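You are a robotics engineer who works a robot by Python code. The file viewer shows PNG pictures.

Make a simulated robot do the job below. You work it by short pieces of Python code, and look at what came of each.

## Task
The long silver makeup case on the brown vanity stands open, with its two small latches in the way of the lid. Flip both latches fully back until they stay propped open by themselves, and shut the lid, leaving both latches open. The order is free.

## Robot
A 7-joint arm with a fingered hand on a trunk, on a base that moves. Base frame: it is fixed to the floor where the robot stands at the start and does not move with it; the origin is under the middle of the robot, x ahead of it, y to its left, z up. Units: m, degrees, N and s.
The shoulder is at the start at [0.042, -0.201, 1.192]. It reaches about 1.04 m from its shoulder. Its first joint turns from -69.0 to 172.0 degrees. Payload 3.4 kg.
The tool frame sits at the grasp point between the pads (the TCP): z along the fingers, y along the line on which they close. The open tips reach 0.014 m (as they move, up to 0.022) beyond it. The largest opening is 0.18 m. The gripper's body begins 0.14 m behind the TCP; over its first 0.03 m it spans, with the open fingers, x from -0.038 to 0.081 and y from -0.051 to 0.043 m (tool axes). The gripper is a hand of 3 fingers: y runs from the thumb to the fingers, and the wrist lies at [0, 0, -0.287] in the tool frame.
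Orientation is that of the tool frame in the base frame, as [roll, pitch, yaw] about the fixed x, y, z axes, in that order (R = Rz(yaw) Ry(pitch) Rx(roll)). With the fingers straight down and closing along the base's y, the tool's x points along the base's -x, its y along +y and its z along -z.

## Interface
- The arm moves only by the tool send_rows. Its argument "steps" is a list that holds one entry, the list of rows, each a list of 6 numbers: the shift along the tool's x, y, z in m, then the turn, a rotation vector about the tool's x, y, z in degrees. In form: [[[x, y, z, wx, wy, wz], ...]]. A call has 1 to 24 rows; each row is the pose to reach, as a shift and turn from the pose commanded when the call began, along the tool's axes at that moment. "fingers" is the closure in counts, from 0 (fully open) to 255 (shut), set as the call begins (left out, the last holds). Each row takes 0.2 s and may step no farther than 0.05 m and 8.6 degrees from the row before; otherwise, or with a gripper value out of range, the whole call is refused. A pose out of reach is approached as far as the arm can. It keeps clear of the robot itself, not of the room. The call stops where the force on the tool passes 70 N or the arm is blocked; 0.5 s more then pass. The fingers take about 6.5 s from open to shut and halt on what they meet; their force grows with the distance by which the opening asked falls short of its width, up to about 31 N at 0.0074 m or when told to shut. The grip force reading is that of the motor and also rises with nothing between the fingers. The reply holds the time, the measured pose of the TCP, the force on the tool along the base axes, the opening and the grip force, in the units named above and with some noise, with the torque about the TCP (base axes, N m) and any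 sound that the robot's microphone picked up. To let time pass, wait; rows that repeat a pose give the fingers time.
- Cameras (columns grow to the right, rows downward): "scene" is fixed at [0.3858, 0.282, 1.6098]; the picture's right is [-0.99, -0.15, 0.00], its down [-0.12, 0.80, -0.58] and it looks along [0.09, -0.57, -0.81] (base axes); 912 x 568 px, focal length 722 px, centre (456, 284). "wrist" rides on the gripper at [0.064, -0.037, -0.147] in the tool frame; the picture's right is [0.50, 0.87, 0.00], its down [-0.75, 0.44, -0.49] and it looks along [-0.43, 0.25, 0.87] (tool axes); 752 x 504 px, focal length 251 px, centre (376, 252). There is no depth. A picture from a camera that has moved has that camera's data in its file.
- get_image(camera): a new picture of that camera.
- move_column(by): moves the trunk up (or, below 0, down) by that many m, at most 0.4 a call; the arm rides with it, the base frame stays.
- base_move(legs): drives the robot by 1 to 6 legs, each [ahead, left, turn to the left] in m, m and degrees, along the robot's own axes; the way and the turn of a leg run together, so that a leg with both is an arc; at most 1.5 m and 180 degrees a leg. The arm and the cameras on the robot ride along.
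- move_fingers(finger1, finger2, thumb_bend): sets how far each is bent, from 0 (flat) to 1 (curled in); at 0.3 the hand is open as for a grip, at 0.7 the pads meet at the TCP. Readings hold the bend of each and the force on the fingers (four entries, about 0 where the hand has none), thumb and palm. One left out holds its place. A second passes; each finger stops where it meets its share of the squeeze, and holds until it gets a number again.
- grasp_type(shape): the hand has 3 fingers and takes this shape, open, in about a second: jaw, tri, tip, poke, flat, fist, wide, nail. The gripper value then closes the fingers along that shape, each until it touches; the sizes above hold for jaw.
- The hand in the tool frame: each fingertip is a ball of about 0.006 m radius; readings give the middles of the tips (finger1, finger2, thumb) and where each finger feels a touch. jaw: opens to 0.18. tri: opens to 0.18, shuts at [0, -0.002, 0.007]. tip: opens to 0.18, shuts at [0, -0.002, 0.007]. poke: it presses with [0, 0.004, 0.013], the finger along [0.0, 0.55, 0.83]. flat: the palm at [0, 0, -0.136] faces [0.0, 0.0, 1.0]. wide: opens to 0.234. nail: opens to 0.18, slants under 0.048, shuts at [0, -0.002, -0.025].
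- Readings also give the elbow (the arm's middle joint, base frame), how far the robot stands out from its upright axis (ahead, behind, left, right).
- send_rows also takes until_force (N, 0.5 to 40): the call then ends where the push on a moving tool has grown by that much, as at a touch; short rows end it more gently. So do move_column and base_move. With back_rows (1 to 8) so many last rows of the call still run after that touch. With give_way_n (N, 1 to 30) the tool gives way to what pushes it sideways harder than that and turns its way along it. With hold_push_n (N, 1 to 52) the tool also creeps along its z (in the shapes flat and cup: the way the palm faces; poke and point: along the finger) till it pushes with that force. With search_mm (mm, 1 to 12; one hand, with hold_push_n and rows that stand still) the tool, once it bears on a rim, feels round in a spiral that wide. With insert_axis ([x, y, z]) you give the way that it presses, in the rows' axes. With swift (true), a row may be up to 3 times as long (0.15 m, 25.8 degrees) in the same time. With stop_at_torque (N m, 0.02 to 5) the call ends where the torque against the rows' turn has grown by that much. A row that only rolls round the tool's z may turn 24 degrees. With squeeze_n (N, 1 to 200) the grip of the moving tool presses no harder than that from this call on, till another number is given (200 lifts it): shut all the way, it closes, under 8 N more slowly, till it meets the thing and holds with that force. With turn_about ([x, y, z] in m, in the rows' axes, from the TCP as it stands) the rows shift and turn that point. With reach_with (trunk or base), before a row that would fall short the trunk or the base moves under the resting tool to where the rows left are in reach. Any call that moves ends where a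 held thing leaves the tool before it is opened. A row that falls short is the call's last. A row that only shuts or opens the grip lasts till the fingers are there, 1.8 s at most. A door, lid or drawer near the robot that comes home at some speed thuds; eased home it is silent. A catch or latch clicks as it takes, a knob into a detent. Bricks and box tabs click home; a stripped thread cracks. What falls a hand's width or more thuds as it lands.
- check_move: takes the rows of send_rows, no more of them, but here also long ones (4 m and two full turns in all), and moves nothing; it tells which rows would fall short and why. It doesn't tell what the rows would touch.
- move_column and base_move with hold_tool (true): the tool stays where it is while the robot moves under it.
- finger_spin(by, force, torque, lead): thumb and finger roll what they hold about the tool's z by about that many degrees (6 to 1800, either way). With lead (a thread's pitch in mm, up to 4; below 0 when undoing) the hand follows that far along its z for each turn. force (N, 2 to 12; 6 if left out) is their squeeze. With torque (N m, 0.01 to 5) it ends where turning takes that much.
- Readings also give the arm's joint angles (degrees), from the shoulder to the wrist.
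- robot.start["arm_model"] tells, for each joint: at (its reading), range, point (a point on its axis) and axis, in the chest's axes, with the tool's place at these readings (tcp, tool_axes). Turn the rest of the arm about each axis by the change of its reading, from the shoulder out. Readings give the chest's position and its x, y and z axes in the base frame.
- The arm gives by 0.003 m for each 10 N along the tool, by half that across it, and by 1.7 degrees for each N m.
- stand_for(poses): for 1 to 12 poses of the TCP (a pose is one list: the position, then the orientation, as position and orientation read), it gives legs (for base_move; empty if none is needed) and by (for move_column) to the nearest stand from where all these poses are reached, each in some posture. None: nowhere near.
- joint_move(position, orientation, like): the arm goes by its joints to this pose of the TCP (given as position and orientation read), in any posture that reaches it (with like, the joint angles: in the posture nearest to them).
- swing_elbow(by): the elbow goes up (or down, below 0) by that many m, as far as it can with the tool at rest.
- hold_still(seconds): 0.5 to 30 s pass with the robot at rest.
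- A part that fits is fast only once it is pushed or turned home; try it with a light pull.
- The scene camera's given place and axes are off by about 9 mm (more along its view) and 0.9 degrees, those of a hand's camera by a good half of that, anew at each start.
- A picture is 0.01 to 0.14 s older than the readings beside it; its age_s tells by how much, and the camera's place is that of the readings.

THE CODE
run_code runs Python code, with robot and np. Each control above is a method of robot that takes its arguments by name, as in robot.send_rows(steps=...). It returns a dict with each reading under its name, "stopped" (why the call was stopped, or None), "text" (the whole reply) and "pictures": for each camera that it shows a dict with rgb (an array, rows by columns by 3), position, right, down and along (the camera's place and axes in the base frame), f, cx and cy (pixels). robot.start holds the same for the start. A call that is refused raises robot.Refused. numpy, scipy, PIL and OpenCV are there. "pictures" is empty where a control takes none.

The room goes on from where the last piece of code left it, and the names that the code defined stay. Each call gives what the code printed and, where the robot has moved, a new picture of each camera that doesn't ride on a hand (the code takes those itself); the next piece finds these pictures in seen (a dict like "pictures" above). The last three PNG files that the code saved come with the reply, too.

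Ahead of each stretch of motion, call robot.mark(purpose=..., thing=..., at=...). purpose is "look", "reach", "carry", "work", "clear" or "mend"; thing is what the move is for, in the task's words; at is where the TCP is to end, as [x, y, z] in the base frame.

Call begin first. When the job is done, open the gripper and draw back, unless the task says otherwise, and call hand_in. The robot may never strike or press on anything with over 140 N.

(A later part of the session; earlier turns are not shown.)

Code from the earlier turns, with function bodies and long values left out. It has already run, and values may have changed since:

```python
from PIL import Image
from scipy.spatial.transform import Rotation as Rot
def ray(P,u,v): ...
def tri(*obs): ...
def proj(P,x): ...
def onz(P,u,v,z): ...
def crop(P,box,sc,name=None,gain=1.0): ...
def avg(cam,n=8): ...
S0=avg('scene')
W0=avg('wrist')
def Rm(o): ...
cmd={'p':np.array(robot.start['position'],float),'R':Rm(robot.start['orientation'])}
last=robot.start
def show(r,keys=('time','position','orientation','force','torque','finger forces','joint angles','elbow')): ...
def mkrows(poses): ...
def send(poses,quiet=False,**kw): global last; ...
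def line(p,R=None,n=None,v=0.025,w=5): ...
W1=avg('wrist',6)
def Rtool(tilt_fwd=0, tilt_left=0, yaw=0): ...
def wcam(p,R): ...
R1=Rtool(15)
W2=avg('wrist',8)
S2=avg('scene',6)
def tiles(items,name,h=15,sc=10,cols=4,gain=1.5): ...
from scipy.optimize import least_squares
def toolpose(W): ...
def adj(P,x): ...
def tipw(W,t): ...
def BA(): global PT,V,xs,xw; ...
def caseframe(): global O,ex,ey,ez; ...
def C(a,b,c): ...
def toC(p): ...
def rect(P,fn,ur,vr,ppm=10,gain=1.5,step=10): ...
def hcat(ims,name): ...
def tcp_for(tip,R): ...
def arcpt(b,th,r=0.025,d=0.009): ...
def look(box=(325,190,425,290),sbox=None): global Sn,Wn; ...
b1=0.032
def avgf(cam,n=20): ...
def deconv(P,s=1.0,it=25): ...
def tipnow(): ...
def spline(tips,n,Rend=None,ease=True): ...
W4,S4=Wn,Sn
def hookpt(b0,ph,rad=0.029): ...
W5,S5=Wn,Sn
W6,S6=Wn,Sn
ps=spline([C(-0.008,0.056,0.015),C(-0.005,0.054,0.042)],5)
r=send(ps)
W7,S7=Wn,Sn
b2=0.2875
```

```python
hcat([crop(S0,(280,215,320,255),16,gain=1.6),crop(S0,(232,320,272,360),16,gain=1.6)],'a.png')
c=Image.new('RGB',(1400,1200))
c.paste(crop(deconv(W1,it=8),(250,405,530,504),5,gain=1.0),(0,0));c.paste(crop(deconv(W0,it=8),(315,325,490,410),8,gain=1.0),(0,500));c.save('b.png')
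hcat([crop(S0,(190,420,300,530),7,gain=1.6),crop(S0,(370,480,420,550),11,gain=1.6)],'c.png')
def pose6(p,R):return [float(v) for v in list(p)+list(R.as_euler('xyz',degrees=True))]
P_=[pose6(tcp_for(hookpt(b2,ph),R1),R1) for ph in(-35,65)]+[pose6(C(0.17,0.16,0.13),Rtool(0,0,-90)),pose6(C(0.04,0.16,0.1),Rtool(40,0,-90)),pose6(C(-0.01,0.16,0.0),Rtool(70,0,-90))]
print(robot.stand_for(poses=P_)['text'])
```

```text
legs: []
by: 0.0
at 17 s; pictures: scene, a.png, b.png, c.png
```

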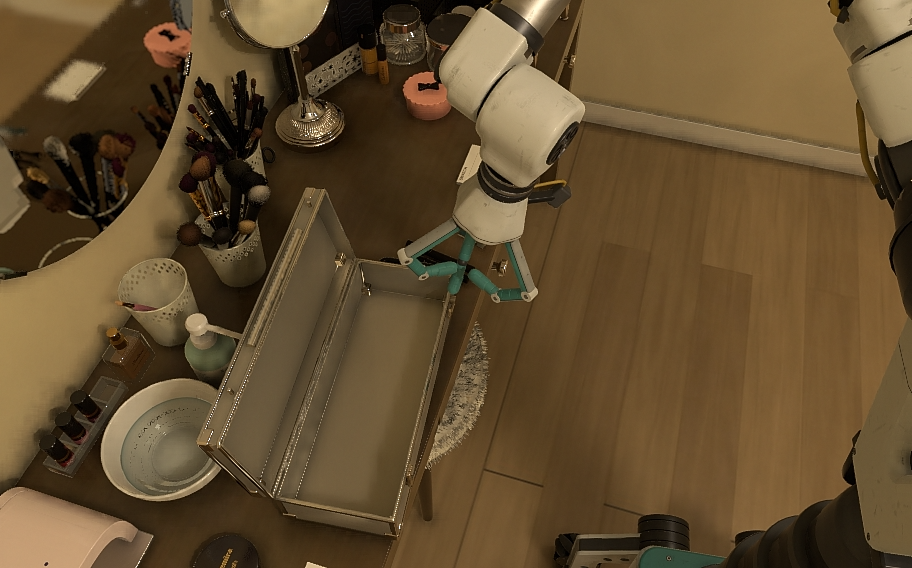

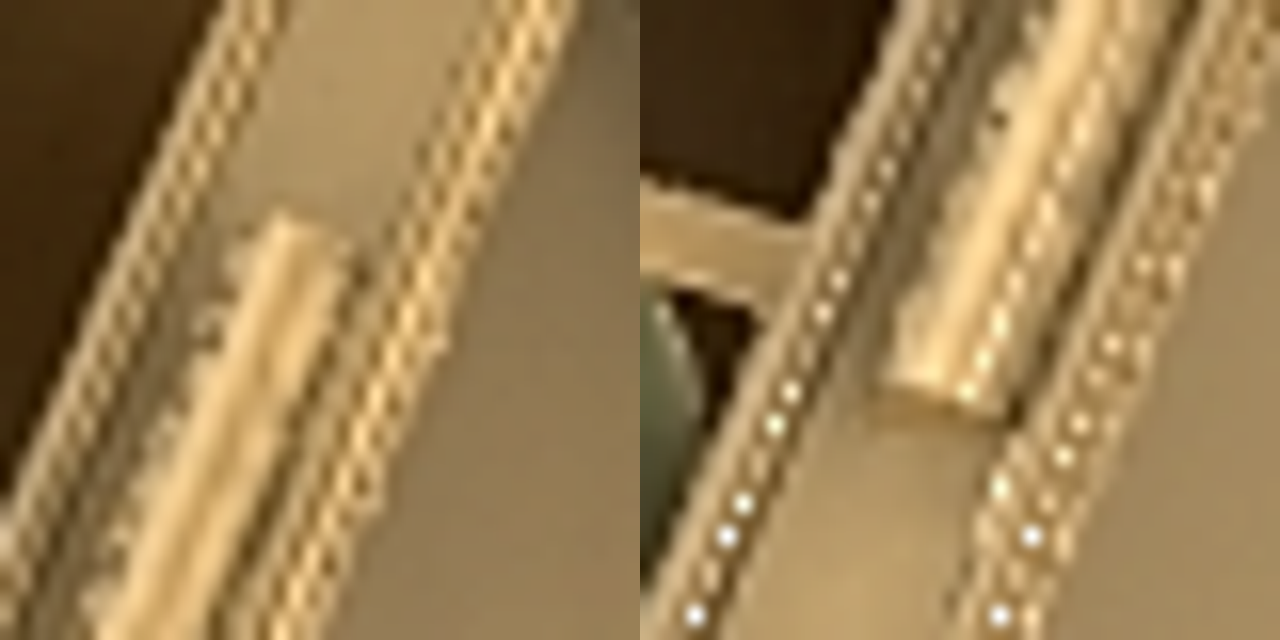

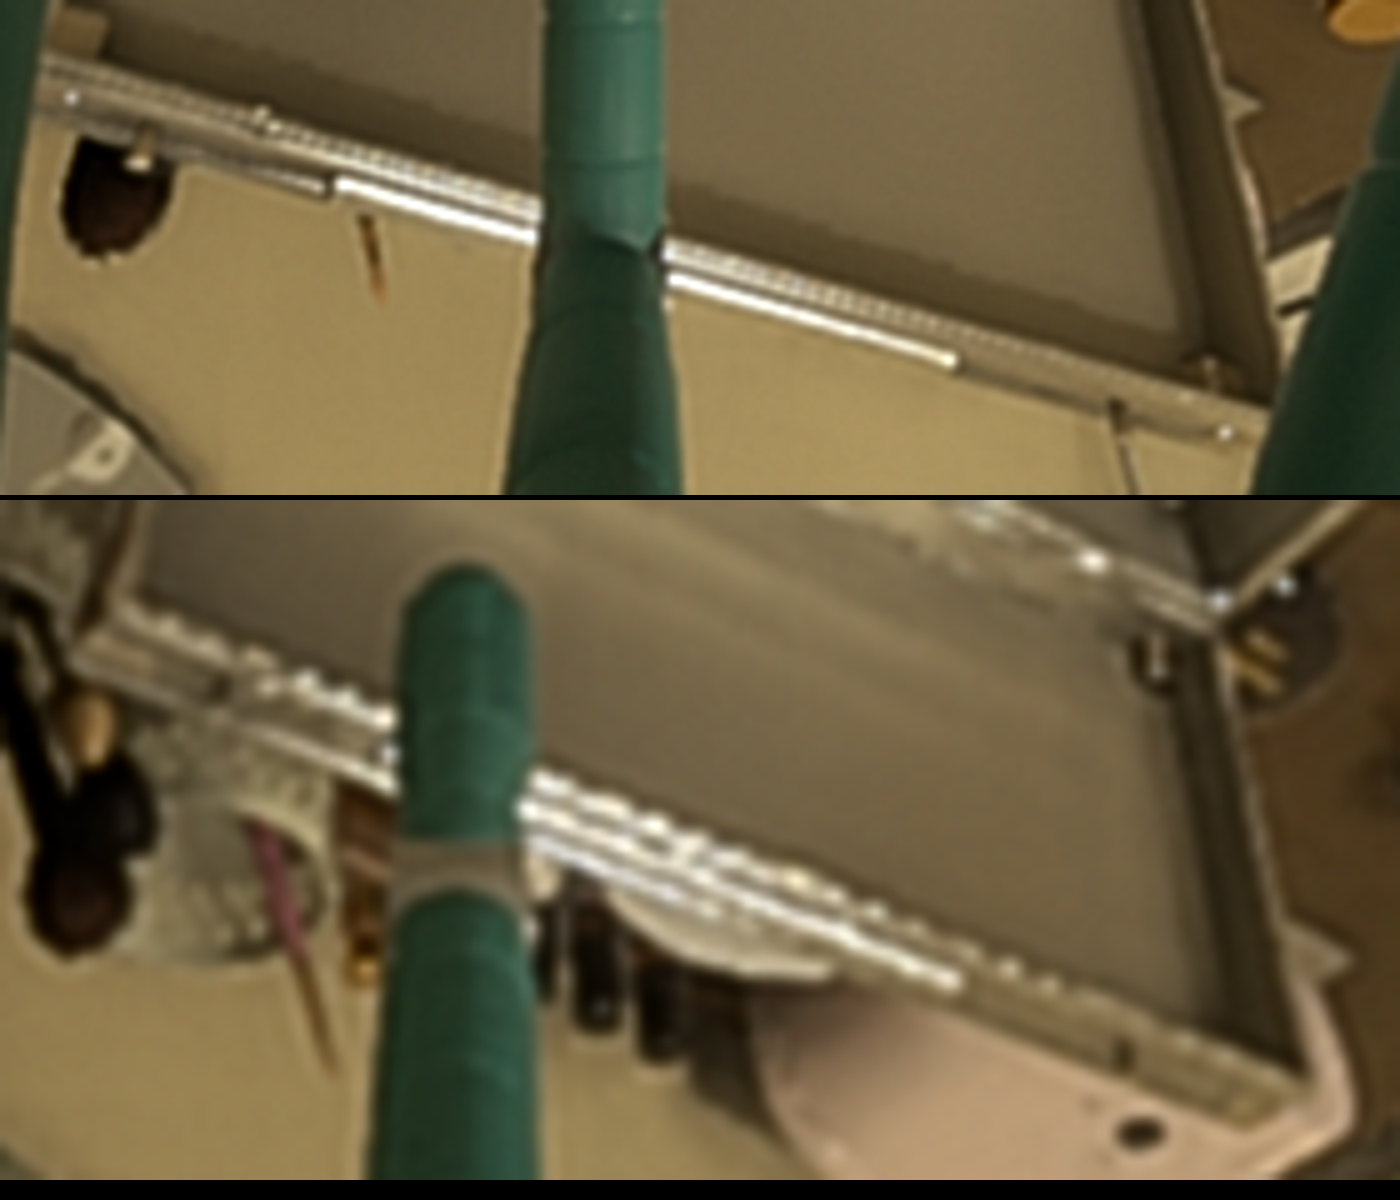

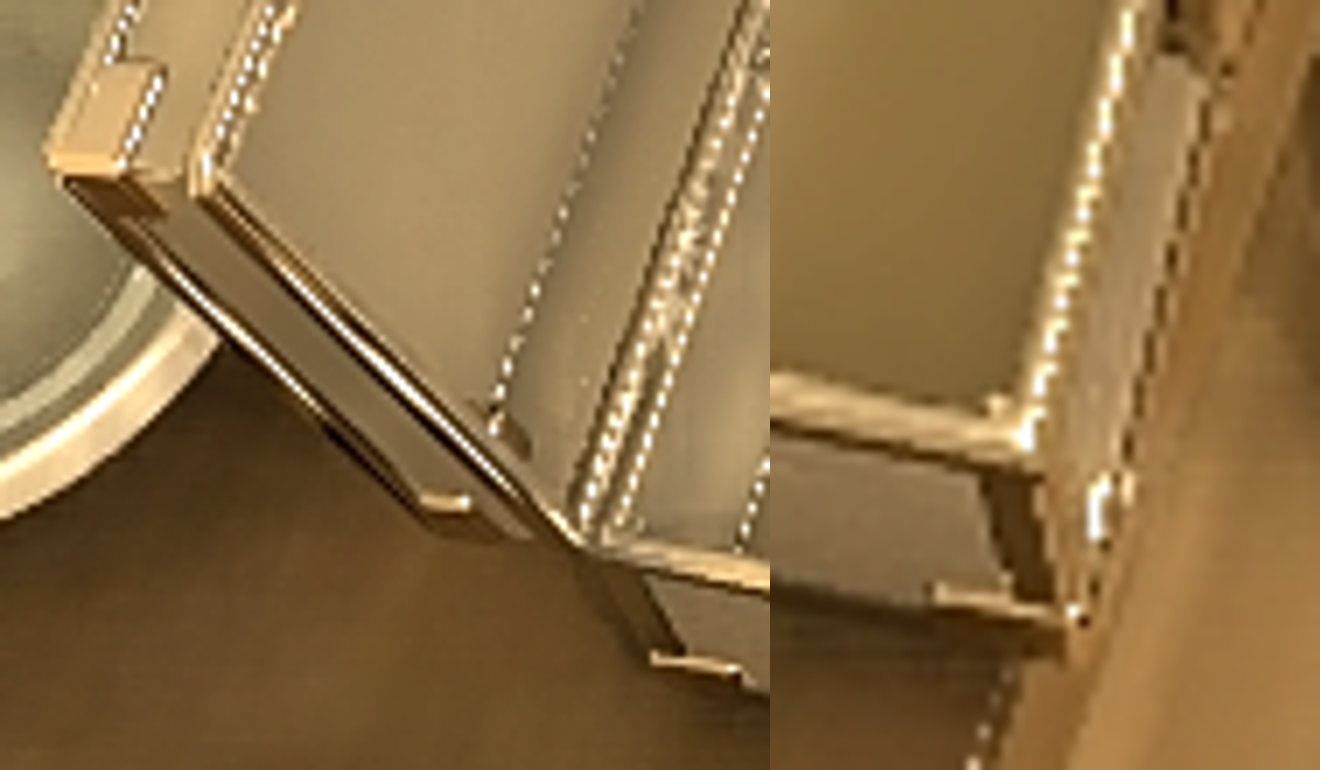

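```python
AM=robot.start['arm_model'];q0=np.array(AM['at']);lim=np.array(AM['range'])
def fk(q,chest,axes):
    R=Rot.identity();t=np.zeros(3);js=[]
    for i in range(7):
        pt=np.array(AM['point'][i]);js.append(R.apply(pt)+t)
        Ri=Rot.from_rotvec(np.array(AM['axis'][i])*np.radians(q[i]-q0[i]));t=t+R.apply(pt-Ri.apply(pt));R=R*Ri
    A=np.array(axes).T
    return chest+A@(R.apply(AM['tcp'])+t),Rot.from_matrix(A@R.as_matrix()@np.array(AM['tool_axes']).T),[chest+A@j for j in js]
ch=np.array(last['chest position']);ax=last['chest axes'];qn=np.array(last['joint angles'])
print(fk(qn,ch,ax)[0],last['position'],fk(qn,ch,ax)[2][3],last['elbow'])
def ik(p,R,q,chest):
    def f(x):
        pp,RR,_=fk(x,chest,ax);return np.r_[(pp-p)*1000,(RR*R.inv()).as_rotvec(degrees=True)*3,(x-q)*0.03]
    s=least_squares(f,np.clip(q,lim[:,0]+.1,lim[:,1]-.1),bounds=(lim[:,0],lim[:,1]));return s.x,np.linalg.norm(s.fun[:6])
def sim(keys,shift,q=None,m=4):
    q=qn.copy() if q is None else q;c_=ch+np.array(shift);p,R,_=fk(q,c_,ax)
    for p2,R2 in keys:
        rv=(R.inv()*R2).as_rotvec()
        for s in np.linspace(0,1,m+1)[1:]: q,e=ik(p+(p2-p)*s,R*Rot.from_rotvec(rv*s),q,c_)
        p,R=p2,R2;print('  ',np.round(q),round(e,1),'elbow',fk(q,c_,ax)[2][3])
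keys=[(tcp_for(hookpt(b2,ph),R1),R1) for ph in(-35,60)]+[(C(0.17,0.16,0.13),Rtool(0,0,-90)),(C(0.04,0.16,0.1),Rtool(40,0,-90)),(C(-0.01,0.16,0.02),Rtool(70,0,-90))]
for sh in([0.006,0.213,0],):
    print(sh);sim(keys,sh)
```

```text
[ 0.4721 -0.2313  0.8795] [0.4743, -0.2371, 0.8768] [ 0.2456 -0.4777  1.3669] [0.2447, -0.4818, 1.3678]
[0.006, 0.213, 0]
   [-45. 133.  27. 120. -95.  44. 155.] 0.0 elbow [ 0.2733 -0.2567  1.3521]
   [-49. 140.  31. 120. -97.  43. 164.] 0.0 elbow [ 0.3087 -0.221   1.3547]
   [-47. 147.  11.  68. -29.  63. 172.] 15.1 elbow [ 0.3212 -0.1908  1.3738]
   [-20. 147. -27. 133. -29. -23. 167.] 0.0 elbow [ 0.2024 -0.2081  1.4687]
   [-60. 120. -16. 129. -52. -80. 153.] 0.0 elbow [ 0.2268 -0.325   1.2444]
at 17 s; pictures: none, as the robot has not moved
```

```python
for sh in([0.006,0.213,0],[-0.06,0.213,0]):
  for bb in(0.16,0.2):
    keys=[(tcp_for(hookpt(b2,ph),R1),R1) for ph in(-35,60)]+[(C(0.17,bb,0.13),Rtool(0,0,90)),(C(0.10,bb,0.125),Rtool(20,0,90)),(C(0.04,bb,0.1),Rtool(40,0,90)),(C(0.01,bb,0.06),Rtool(55,0,90)),(C(-0.01,bb,0.02),Rtool(70,0,90))]
    print(sh,bb);sim(keys,sh,m=5)
```

```text
[0.006, 0.213, 0] 0.16
   [-45. 133.  27. 120. -95.  44. 155.] 0.0 elbow [ 0.2733 -0.2567  1.3521]
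   [-49. 140.  31. 120. -97.  43. 164.] 0.0 elbow [ 0.3087 -0.2209  1.3547]
   [-59. 136.  47.  65. -62.  78.  11.] 0.0 elbow [ 0.3191 -0.2382  1.3038]
   [-45. 114.  43. 102. -87.  62.  32.] 0.0 elbow [ 0.1973 -0.3286  1.292 ]
   [ -40.   90.   42.  128. -120.   58.   47.] 0.0 elbow [ 0.0792 -0.3715  1.1903]
   [ -44.   71.   36.  139. -149.   48.   51.] 0.0 elbow [-0.0152 -0.3565  1.1016]
   [ -42.   42.   26.  136. -164.   27.   33.] 0.0 elbow [-0.1312 -0.2541  0.9795]
[0.006, 0.213, 0] 0.2
   [-45. 133.  27. 120. -95.  44. 155.] 0.0 elbow [ 0.2733 -0.2567  1.3521]
   [-49. 140.  31. 120. -97.  43. 164.] 0.0 elbow [ 0.3087 -0.2209  1.3547]
   [-60. 138.  48.  67. -62.  77.  15.] 0.0 elbow [ 0.3299 -0.2245  1.3072]
   [-46. 119.  44. 104. -87.  61.  38.] 0.0 elbow [ 0.2204 -0.3129  1.3065]
   [ -42.   99.   41.  131. -123.   57.   60.] 0.0 elbow [ 0.1249 -0.3629  1.2327]
   [ -50.   89.   35.  144. -161.   55.   78.] 0.0 elbow [ 0.0739 -0.3717  1.1791]
   [ -36.   34.   21.  138. -164.   32.   25.] 0.0 elbow [-0.1325 -0.2124  0.9366]
[-0.06, 0.213, 0] 0.16
   [-50. 136.  30. 108. -87.  43. 145.] 0.0 elbow [ 0.2328 -0.2401  1.341 ]
   [-52. 143.  32. 108. -88.  42. 152.] 0.0 elbow [ 0.2609 -0.2067  1.3441]
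   [-66. 146.  45.  44. -54.  80.   0.] 0.0 elbow [ 0.3035 -0.1802  1.2841]
   [-48. 124.  40.  89. -77.  55.  25.] 0.0 elbow [ 0.1828 -0.2921  1.3172]
   [ -40.  105.   35.  117. -116.   47.   52.] 0.0 elbow [ 0.0844 -0.3527  1.2606]
   [ -48.   94.   35.  131. -155.   45.   75.] 0.0 elbow [ 0.0348 -0.3691  1.2   ]
   [ -27.   46.   17.  129. -164.   32.   35.] 0.0 elbow [-0.1258 -0.2721  0.956 ]
[-0.06, 0.213, 0] 0.2
   [-50. 136.  30. 108. -87.  43. 145.] 0.0 elbow [ 0.2328 -0.2401  1.341 ]
   [-52. 143.  32. 108. -88.  42. 152.] 0.0 elbow [ 0.2609 -0.2067  1.3441]
   [-66. 147.  49.  48. -57.  79.   6.] 3.1 elbow [ 0.3053 -0.1759  1.2865]
   [-51. 127.  44.  91. -80.  57.  31.] 0.0 elbow [ 0.2001 -0.2798  1.3177]
   [ -45.  111.   41.  120. -119.   49.   62.] 0.0 elbow [ 0.1179 -0.3383  1.2763]
   [ -58.  103.   43.  134. -159.   52.   87.] 0.0 elbow [ 0.0872 -0.3571  1.2214]
   [ -66.   94.   47.  134. -164.   43.   81.] 47.4 elbow [ 0.0389 -0.3686  1.1901]
at 17 s; pictures: none, as the robot has not moved
```

```python
before=last
robot.mark(purpose='reach',thing='left latch of the makeup case',at=(cmd['p']+[0.006,0.21,0]).tolist())
r=robot.base_move(legs=[[0.006,0.21,0]]);last=r;print(r['text'])
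TH=np.array(r['fingertips'][2])
cmd['p']=np.array(r['position']);cmd['R']=Rm(r['orientation'])
look(box=(340,160,440,260));W8,S8=Wn,Sn
hcat([rect(adj(deconv(W2,it=10),xw),lambda u,v:C(-0.007,u,v),(70,0),(30,-50),9),rect(adj(deconv(W8,it=10),xw),lambda u,v:C(-0.007,u,v),(325,255),(30,-50),9)],'b.png')
tiles([(n,S,*proj(V['S'],tipw(W,TH))) for n,S,W in[('2',S2,W2),('5',S5,W5),('7',S7,W7),('8',S8,W8)]],'c.png')
```

```text
time: 19.0
position: [0.4789, -0.0306, 0.8762]
orientation: [-179.9, 15.0, 179.5]
force: [0.5, -0.1, -0.1]
torque: [-0.01, -0.01, 0.0]
grip_width: 0.0001
grasp_force: 0.1
shape: poke
bend: [0.74, 0.74, 0.7]
finger forces: [0.1, 0.1, 0.1, 0.0, 0.0, 0.1]
fingertips: [[0.0143, 0.0081, -0.0459], [-0.0139, 0.0082, -0.046], [-0.0008, -0.0003, 0.0084]]
joint angles: [-39.2, 132.0, 26.8, 121.8, -91.2, 47.2, 152.7]
elbow: [0.2499, -0.2676, 1.3682]
trunk travel left (down, up): [-0.3, 0.243]
robot x, y, heading: [0.0082, 0.2057, 0.2]
stands out: [0.536, 0.265, 0.262, 0.569]
chest position: [0.0311, 0.2019, 1.1926]
chest axes: [[0.9972, -0.0035, -0.0752], [0.0038, 1.0, 0.0043], [0.0752, -0.0046, 0.9972]]
tip in case frame [-0.0069  0.2606  0.0413] cmd [-0.0076  0.2608  0.0427]
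at 19 s; pictures: scene, a.png, b.png, c.png
```

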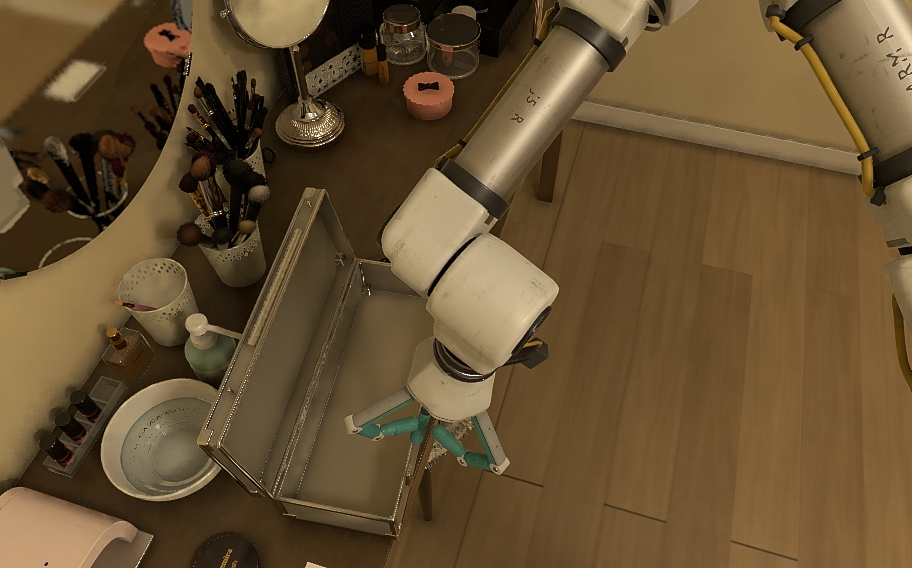

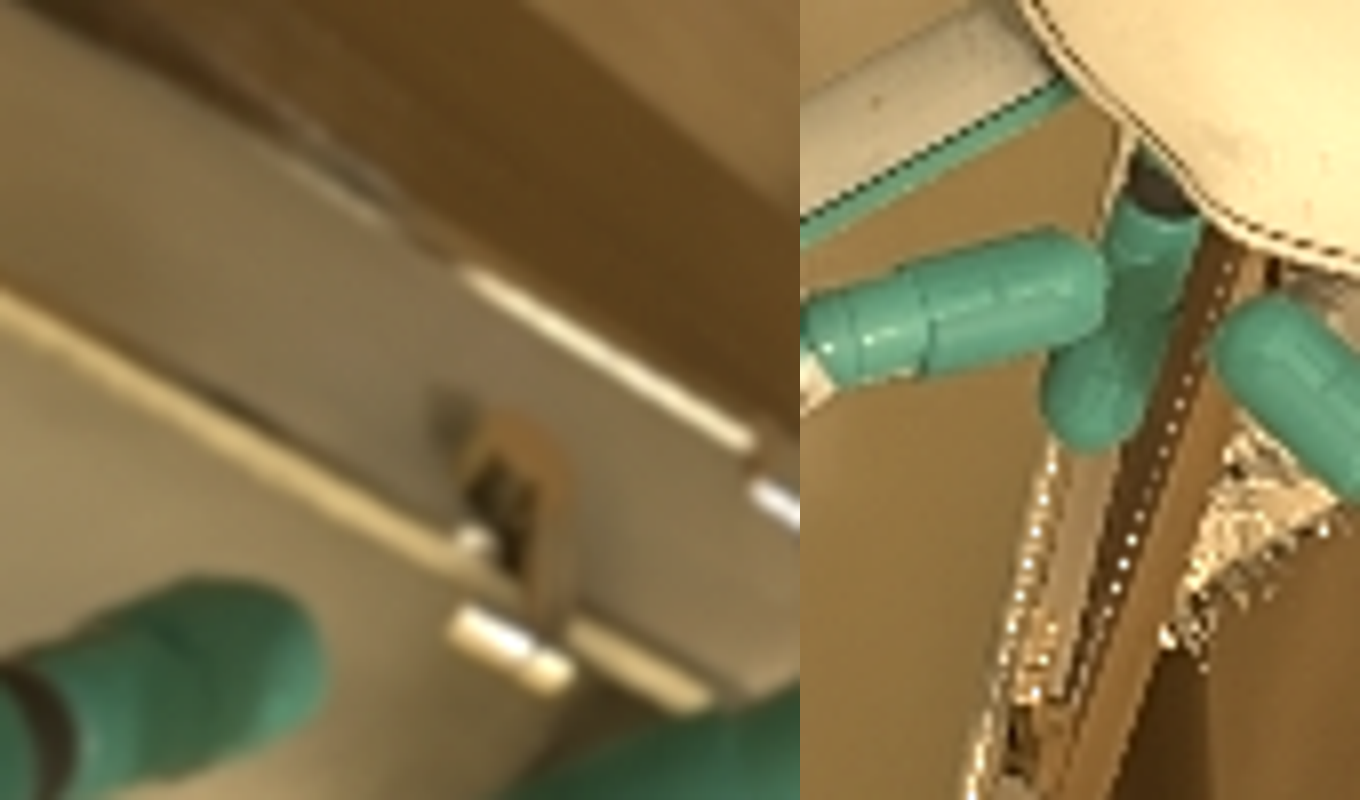

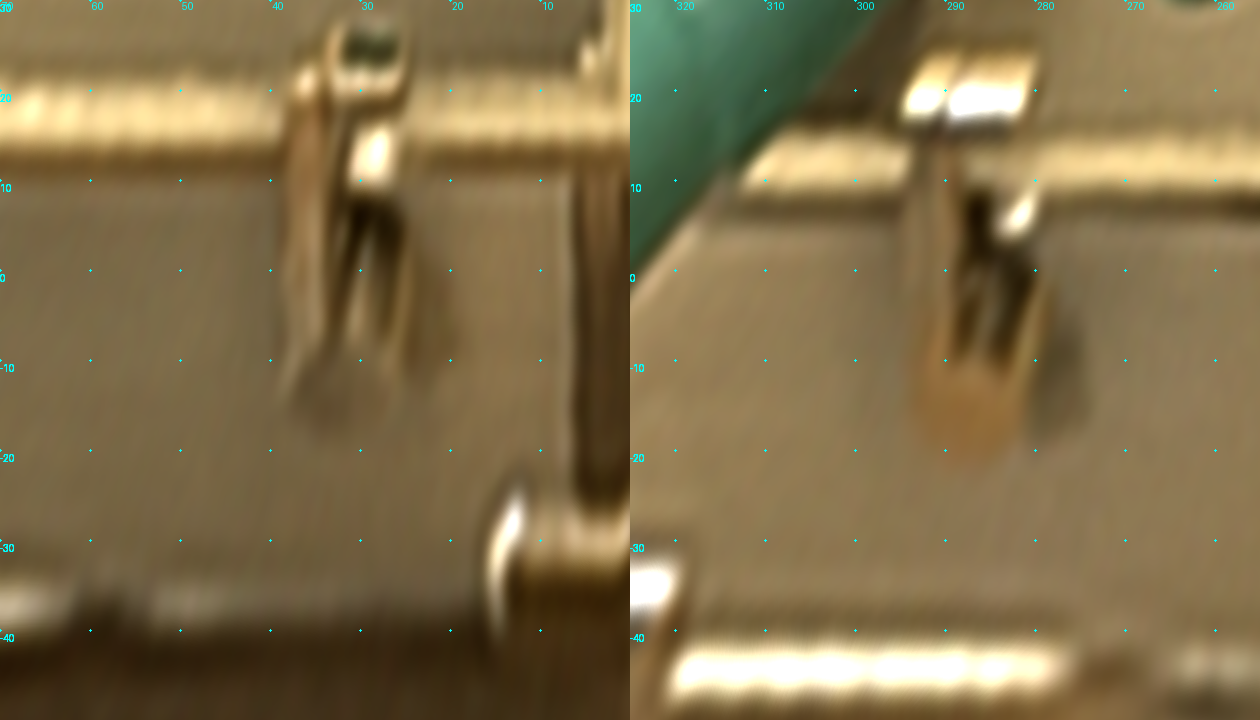

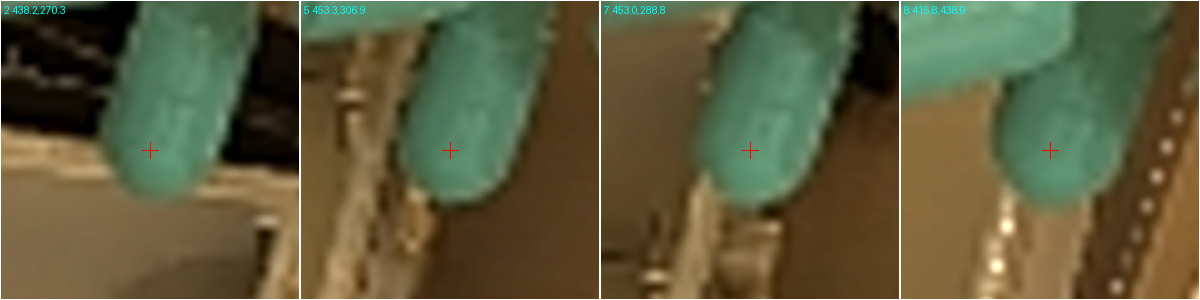

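```python
TH=np.array([-0.0003,0.0002,0.007]);b2=0.287
cmd['p']=(cmd['p']+toolpose(W8)[0])/2;cmd['R']=R1
ps=spline([C(-0.006,b2-0.0235,0.025),C(-0.0055,b2-0.018,0.012)],5)
robot.mark(purpose='reach',thing='left latch of the makeup case',at=ps[-1][0].tolist())
r=send(ps)
ps=[(tcp_for(hookpt(b2,ph),R1),R1) for ph in np.arange(-25,36,7.5)]
robot.mark(purpose='work',thing='left latch of the makeup case',at=tcp_for(hookpt(b2,60),R1).tolist())
r=send(ps,until_force=3)
look();W9,S9=Wn,Sn
hcat([rect(adj(deconv(W4,it=10),xw),lambda u,v:C(-0.007,u,v),(80,10),(30,-50),9),rect(adj(deconv(W9,it=10),xw),lambda u,v:C(-0.007,u,v),(335,265),(30,-50),9)],'b.png')
```

```text
stopped: None {'time': 20.9, 'position': [0.4809, -0.0242, 0.8443], 'orientation': [-179.9, 15.0, 179.5], 'force': [-0.7, 0.0, -0.1], 'torque': [0.01, 0.03, -0.03], 'finger forces': [0.1, 0.0, 0.0, 0.1, 0.1, 0.1], 'joint angles': [-44.5, 135.0, 27.4, 120.8, -95.7, 44.2, 157.9], 'elbow': [0.2776, -0.2541, 1.3573]}
stopped: None {'time': 23.2, 'position': [0.4817, 0.0113, 0.8439], 'orientation': [-179.9, 15.0, 179.5], 'force': [-0.1, -0.7, 0.1], 'torque': [-0.04, 0.0, -0.01], 'finger forces': [0.0, 0.0, 0.1, 0.0, 0.3, 0.0], 'joint angles': [-49.0, 138.0, 34.2, 120.9, -97.1, 47.3, 163.7], 'elbow': [0.3017, -0.239, 1.3502]}
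  >> touch: [-, -, [0.0014, 0.0031, 0.0121]]
tip in case frame [-0.007   0.3049  0.0112] cmd [-0.007   0.3036  0.0108]
at 23 s; pictures: scene, a.png, b.png
```

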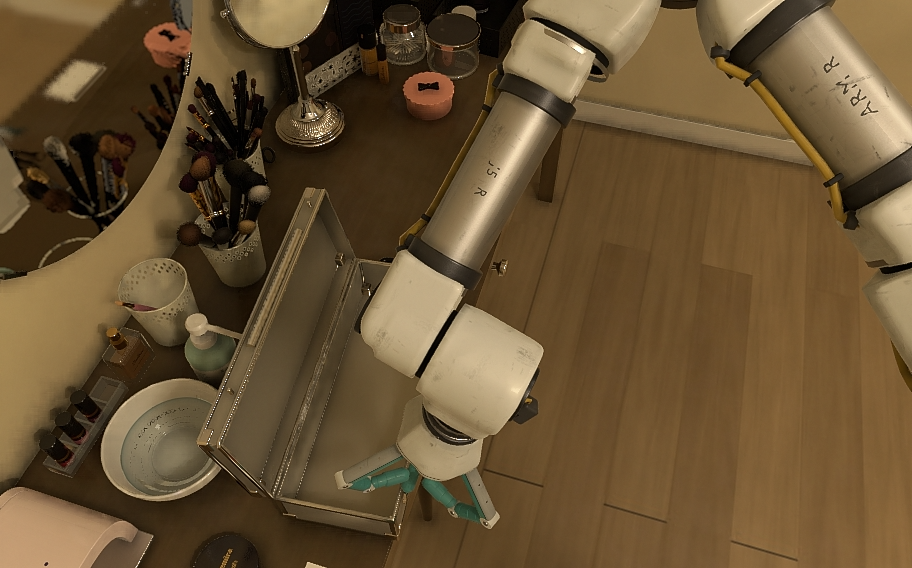

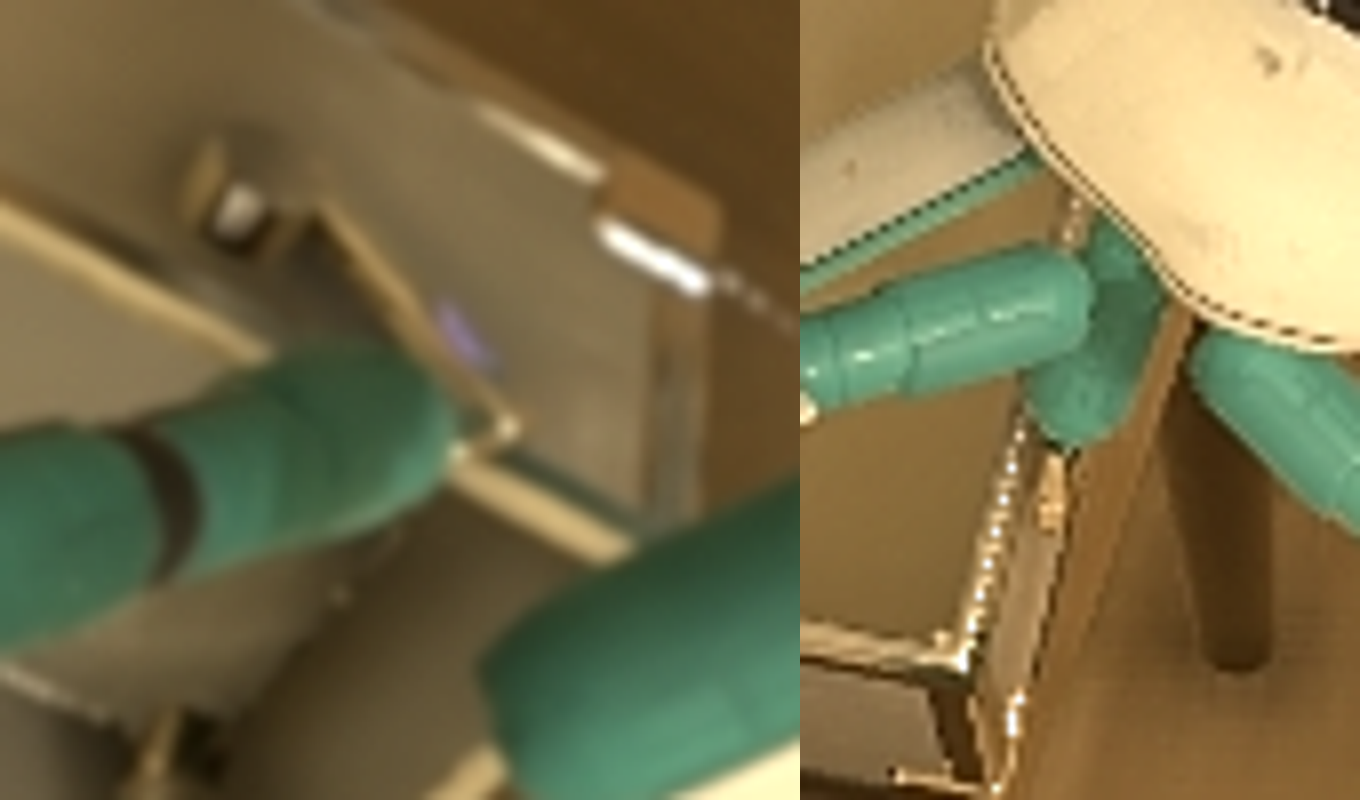

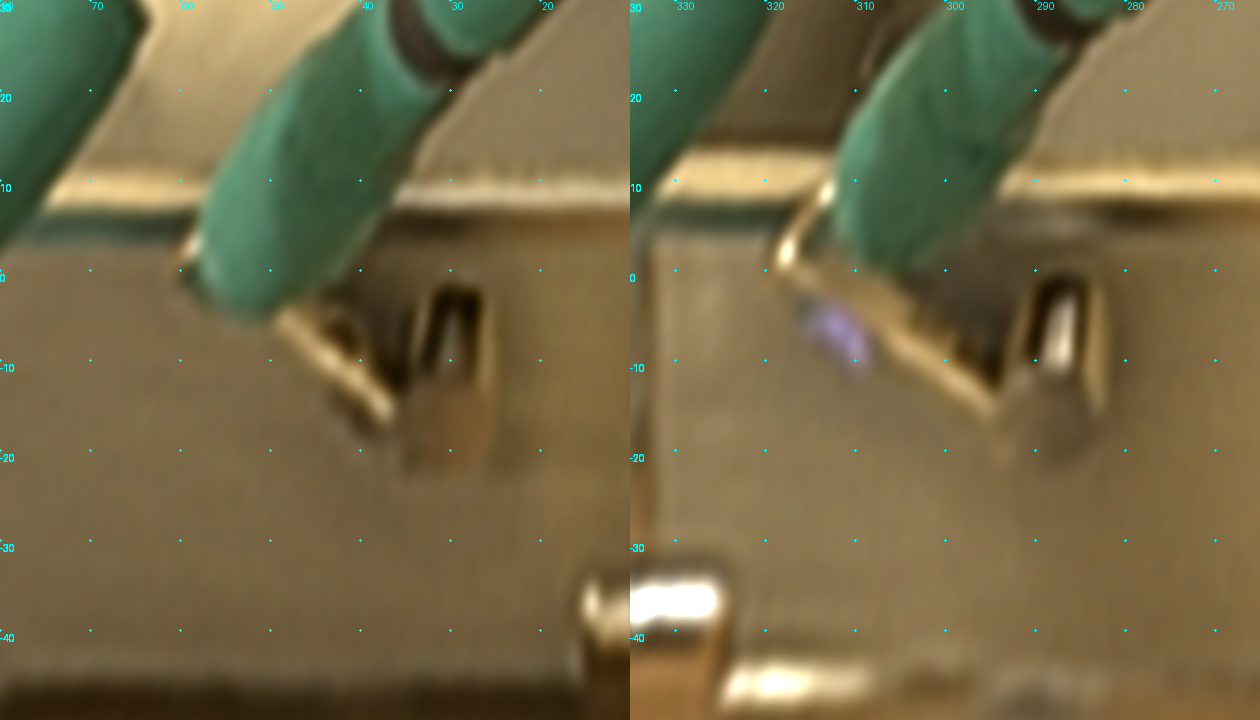

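```python
ps=[(tcp_for(hookpt(b2,ph,rad=0.030)-ex*0.0007,R1),R1) for ph in [41,47,52,56,59,62,65,68,71,74]]
robot.mark(purpose='work',thing='left latch of the makeup case',at=ps[4][0].tolist())
r=send(ps,until_force=3.2)
look(box=(310,190,410,290));W10,S10=Wn,Sn
hcat([rect(adj(deconv(W6,it=10),xw),lambda u,v:C(-0.007,u,v),(80,10),(30,-50),9),rect(adj(deconv(W10,it=10),xw),lambda u,v:C(-0.007,u,v),(335,265),(30,-50),9)],'b.png')
```

```text
resync
stopped: stopped in row 7: the force on the tool changed by as much as was asked; the commanded pose now lies on the row's line, as far along as the tool got {'time': 25.1, 'position': [0.4815, 0.0186, 0.838], 'orientation': [-179.9, 15.1, 179.5], 'force': [-0.3, -1.8, 2.9], 'torque': [0.01, 0.06, 0.0], 'finger forces': [0.1, 0.0, 0.0, 0.0, 3.3, 0.0], 'joint angles': [-52.5, 137.2, 38.1, 120.8, -99.2, 50.0, 165.3], 'elbow': [0.3066, -0.2444, 1.3338]}
  >> touch: [-, -, [-0.0004, 0.0019, 0.0121]]
tip in case frame [-0.009   0.3116  0.0045] cmd [-0.0073  0.3105  0.0058]
at 25 s; pictures: scene, a.png, b.png
```

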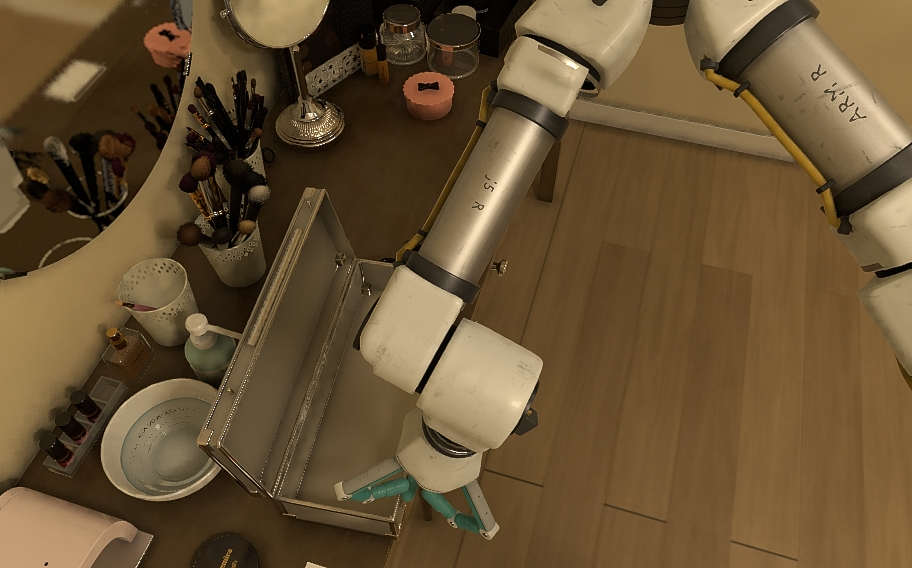

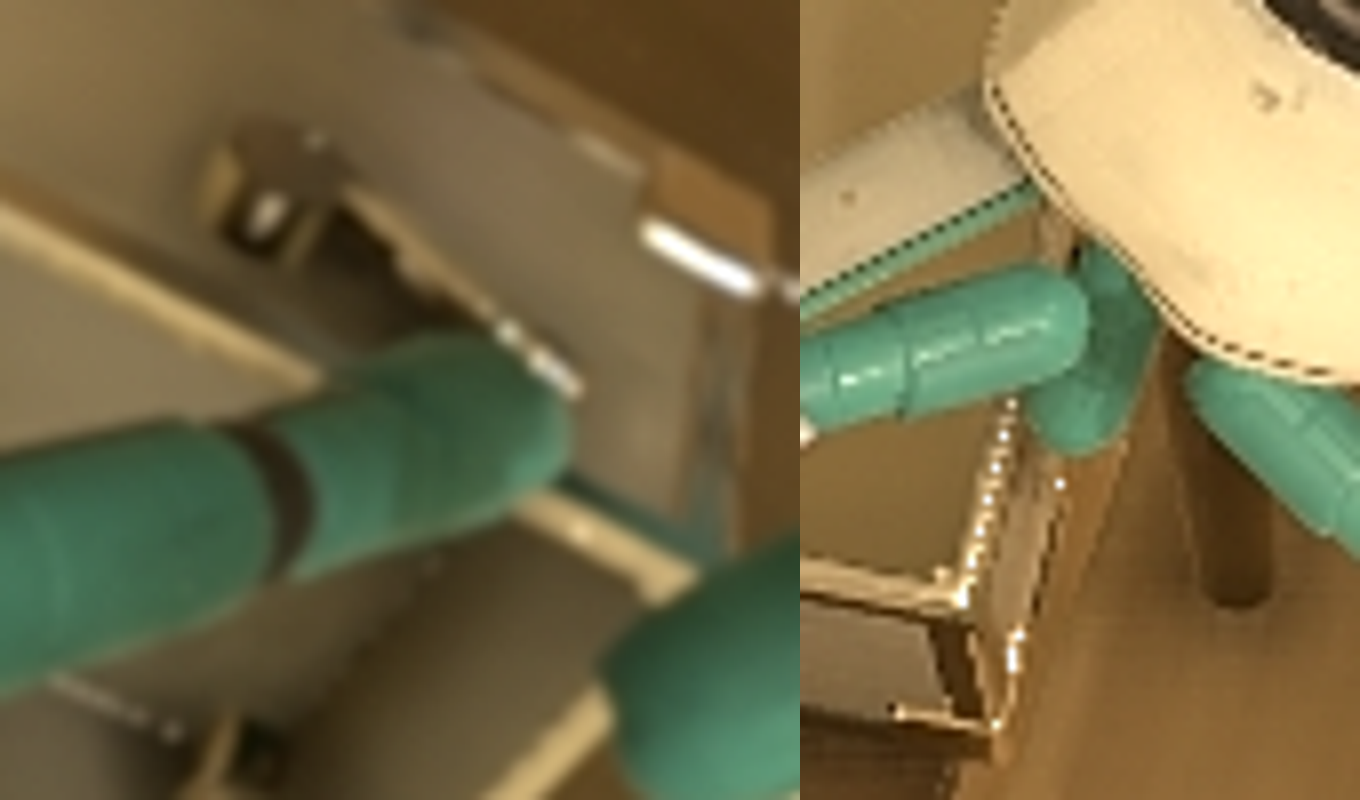

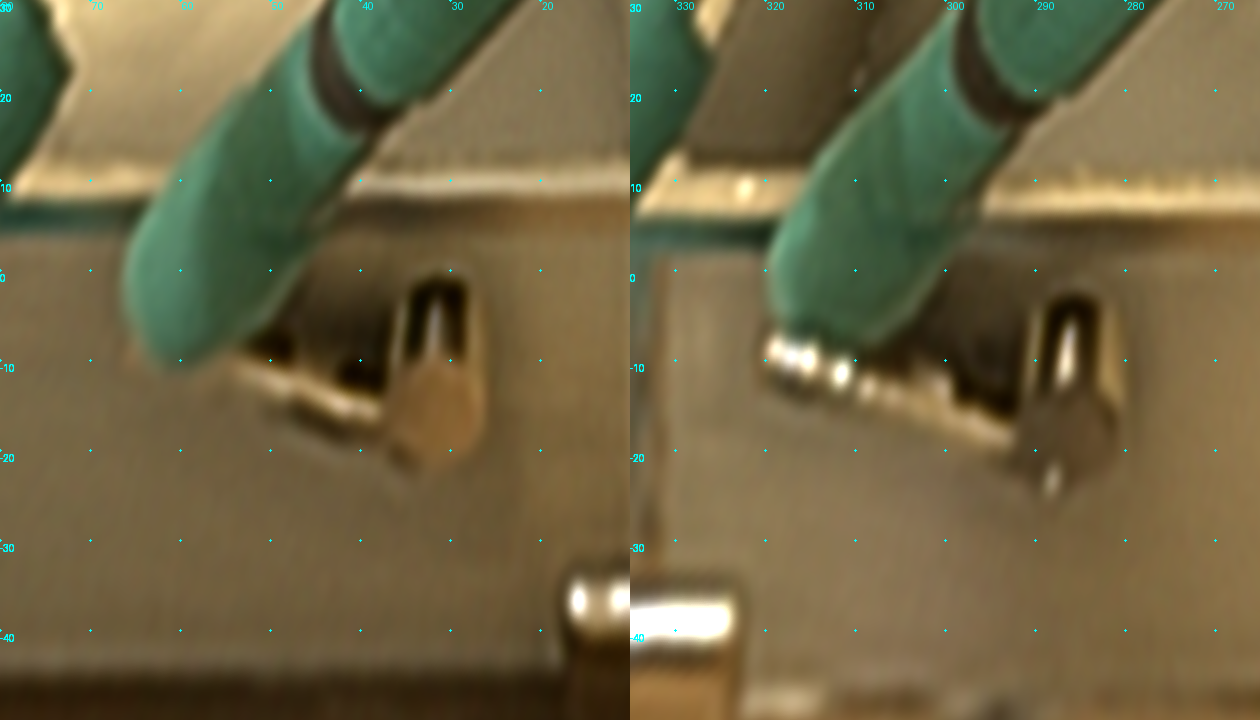

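```python
cmd['p']=(cmd['p']+toolpose(W10)[0])/2-[0,0,0.0015];cmd['R']=R1
ps=spline([C(-0.008,0.310,0.018),C(0.002,0.300,0.055)],5)
robot.mark(purpose='clear',thing='left latch of the makeup case',at=ps[-1][0].tolist())
r=send(ps)
look(box=(340,150,440,250));W11,S11=Wn,Sn
hcat([rect(adj(deconv(W7,it=10),xw),lambda u,v:C(-0.007,u,v),(80,10),(30,-50),9),rect(adj(deconv(W11,it=10),xw),lambda u,v:C(-0.007,u,v),(335,265),(30,-50),9)],'b.png')
for z in(0.88,0.90,0.92):print('pump',z,toC(onz(V['S'],196,323,z)),toC(onz(V['S'],241,336,z)),'brush',toC(onz(V['S'],262,195,z+0.04)))
print('bottle foot',toC(onz(V['S'],222,372,0.765)))
def onb(P,u,v,b):
    o,d=ray(P,u,v);return toC(o+d*(b-(o-O)@ey)/(d@ey))
print('lid end',onb(V['S'],196.5,443,0.341),onb(V['S'],221,447.5,0.341),onb(V['S'],273.5,498,0.341))
yawc=np.degrees(np.arctan2(ex[1],ex[0]));print(yawc)
def RL(t):return Rot.from_euler('z',yawc,degrees=True)*Rtool(t,0,90)
def L(th,u,n,b):
    t=np.radians(th);return C(0.1375-u*np.cos(t)+n*np.sin(t),b,u*np.sin(t)+n*np.cos(t))
Mt=np.array([0,-0.008,0.009]);bl=0.135
def lidpose(th,t,u=0.116,n=0.011):return (L(th,u,n,bl)-RL(t).apply(Mt),RL(t))
keys=[lidpose(101,7,0.165),lidpose(101,7)]+[lidpose(th,np.interp(th,[8,101],[52,7])) for th in(85,70,55,40,25,8)]+[(lidpose(8,52)[0]+[-0.02,0,-0.02],RL(52))]
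print(robot.check_move(steps=[mkrows(keys)])['text'])
ch=np.array(last['chest position']);ax=last['chest axes'];qn=np.array(last['joint angles'])
sim(keys,[0,0,0],m=3)
```

```text
stopped: None {'time': 27.3, 'position': [0.4917, 0.0103, 0.8887], 'orientation': [-179.9, 15.0, 179.5], 'force': [-0.6, -0.4, -0.7], 'torque': [0.03, 0.0, 0.02], 'finger forces': [0.0, 0.0, 0.1, 0.0, 0.1, 0.0], 'joint angles': [-45.8, 133.8, 38.3, 120.2, -91.0, 53.4, 156.6], 'elbow': [0.2778, -0.2579, 1.3541]}
tip in case frame [0.0027 0.3001 0.0556] cmd [0.002 0.3   0.055]
pump 0.88 [0.284  0.1724 0.0544] [0.2242 0.1793 0.0544] brush [ 0.2567 -0.0068  0.0944]
pump 0.9 [0.2731 0.1832 0.0744] [0.2149 0.1899 0.0744] brush [0.2459 0.0098 0.1144]
pump 0.92 [0.2622 0.194  0.0944] [0.2056 0.2005 0.0944] brush [0.2351 0.0265 0.1344]
bottle foot [ 0.2821  0.176  -0.0606]
lid end [0.1891 0.341  0.126 ] [0.1637 0.341  0.1267] [ 0.1388  0.341  -0.0031]
-1.6549697086367874
every row is in reach
fingertips at the last pose, as now bent (base frame): [[0.436, -0.17, 0.856], [0.437, -0.142, 0.856], [0.484, -0.158, 0.829]]
   [-54. 130.  50.  72. -68.  76.  15.] 0.0 elbow [ 0.2845 -0.2739  1.3134]
   [-57. 128.  49.  75. -70.  71.  16.] 0.0 elbow [ 0.2829 -0.2817  1.2968]
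   [-51. 119.  47.  91. -80.  65.  25.] 0.0 elbow [ 0.2294 -0.3189  1.2936]
   [-46. 110.  46. 103. -91.  62.  33.] 0.0 elbow [ 0.1805 -0.3466  1.2739]
   [ -44.  101.   45.  115. -103.   60.   40.] 0.0 elbow [ 0.1329 -0.3668  1.2396]
   [ -44.   91.   44.  124. -117.   57.   45.] 0.0 elbow [ 0.0858 -0.3771  1.1972]
   [ -46.   83.   42.  131. -131.   53.   49.] 0.0 elbow [ 0.0414 -0.3773  1.1579]
   [ -46.   75.   33.  135. -151.   46.   56.] 0.0 elbow [ 0.001  -0.3691  1.1209]
   [ -49.   71.   32.  136. -155.   45.   55.] 0.0 elbow [-0.0225 -0.3624  1.1071]
at 27 s; pictures: scene, a.png, b.png
```

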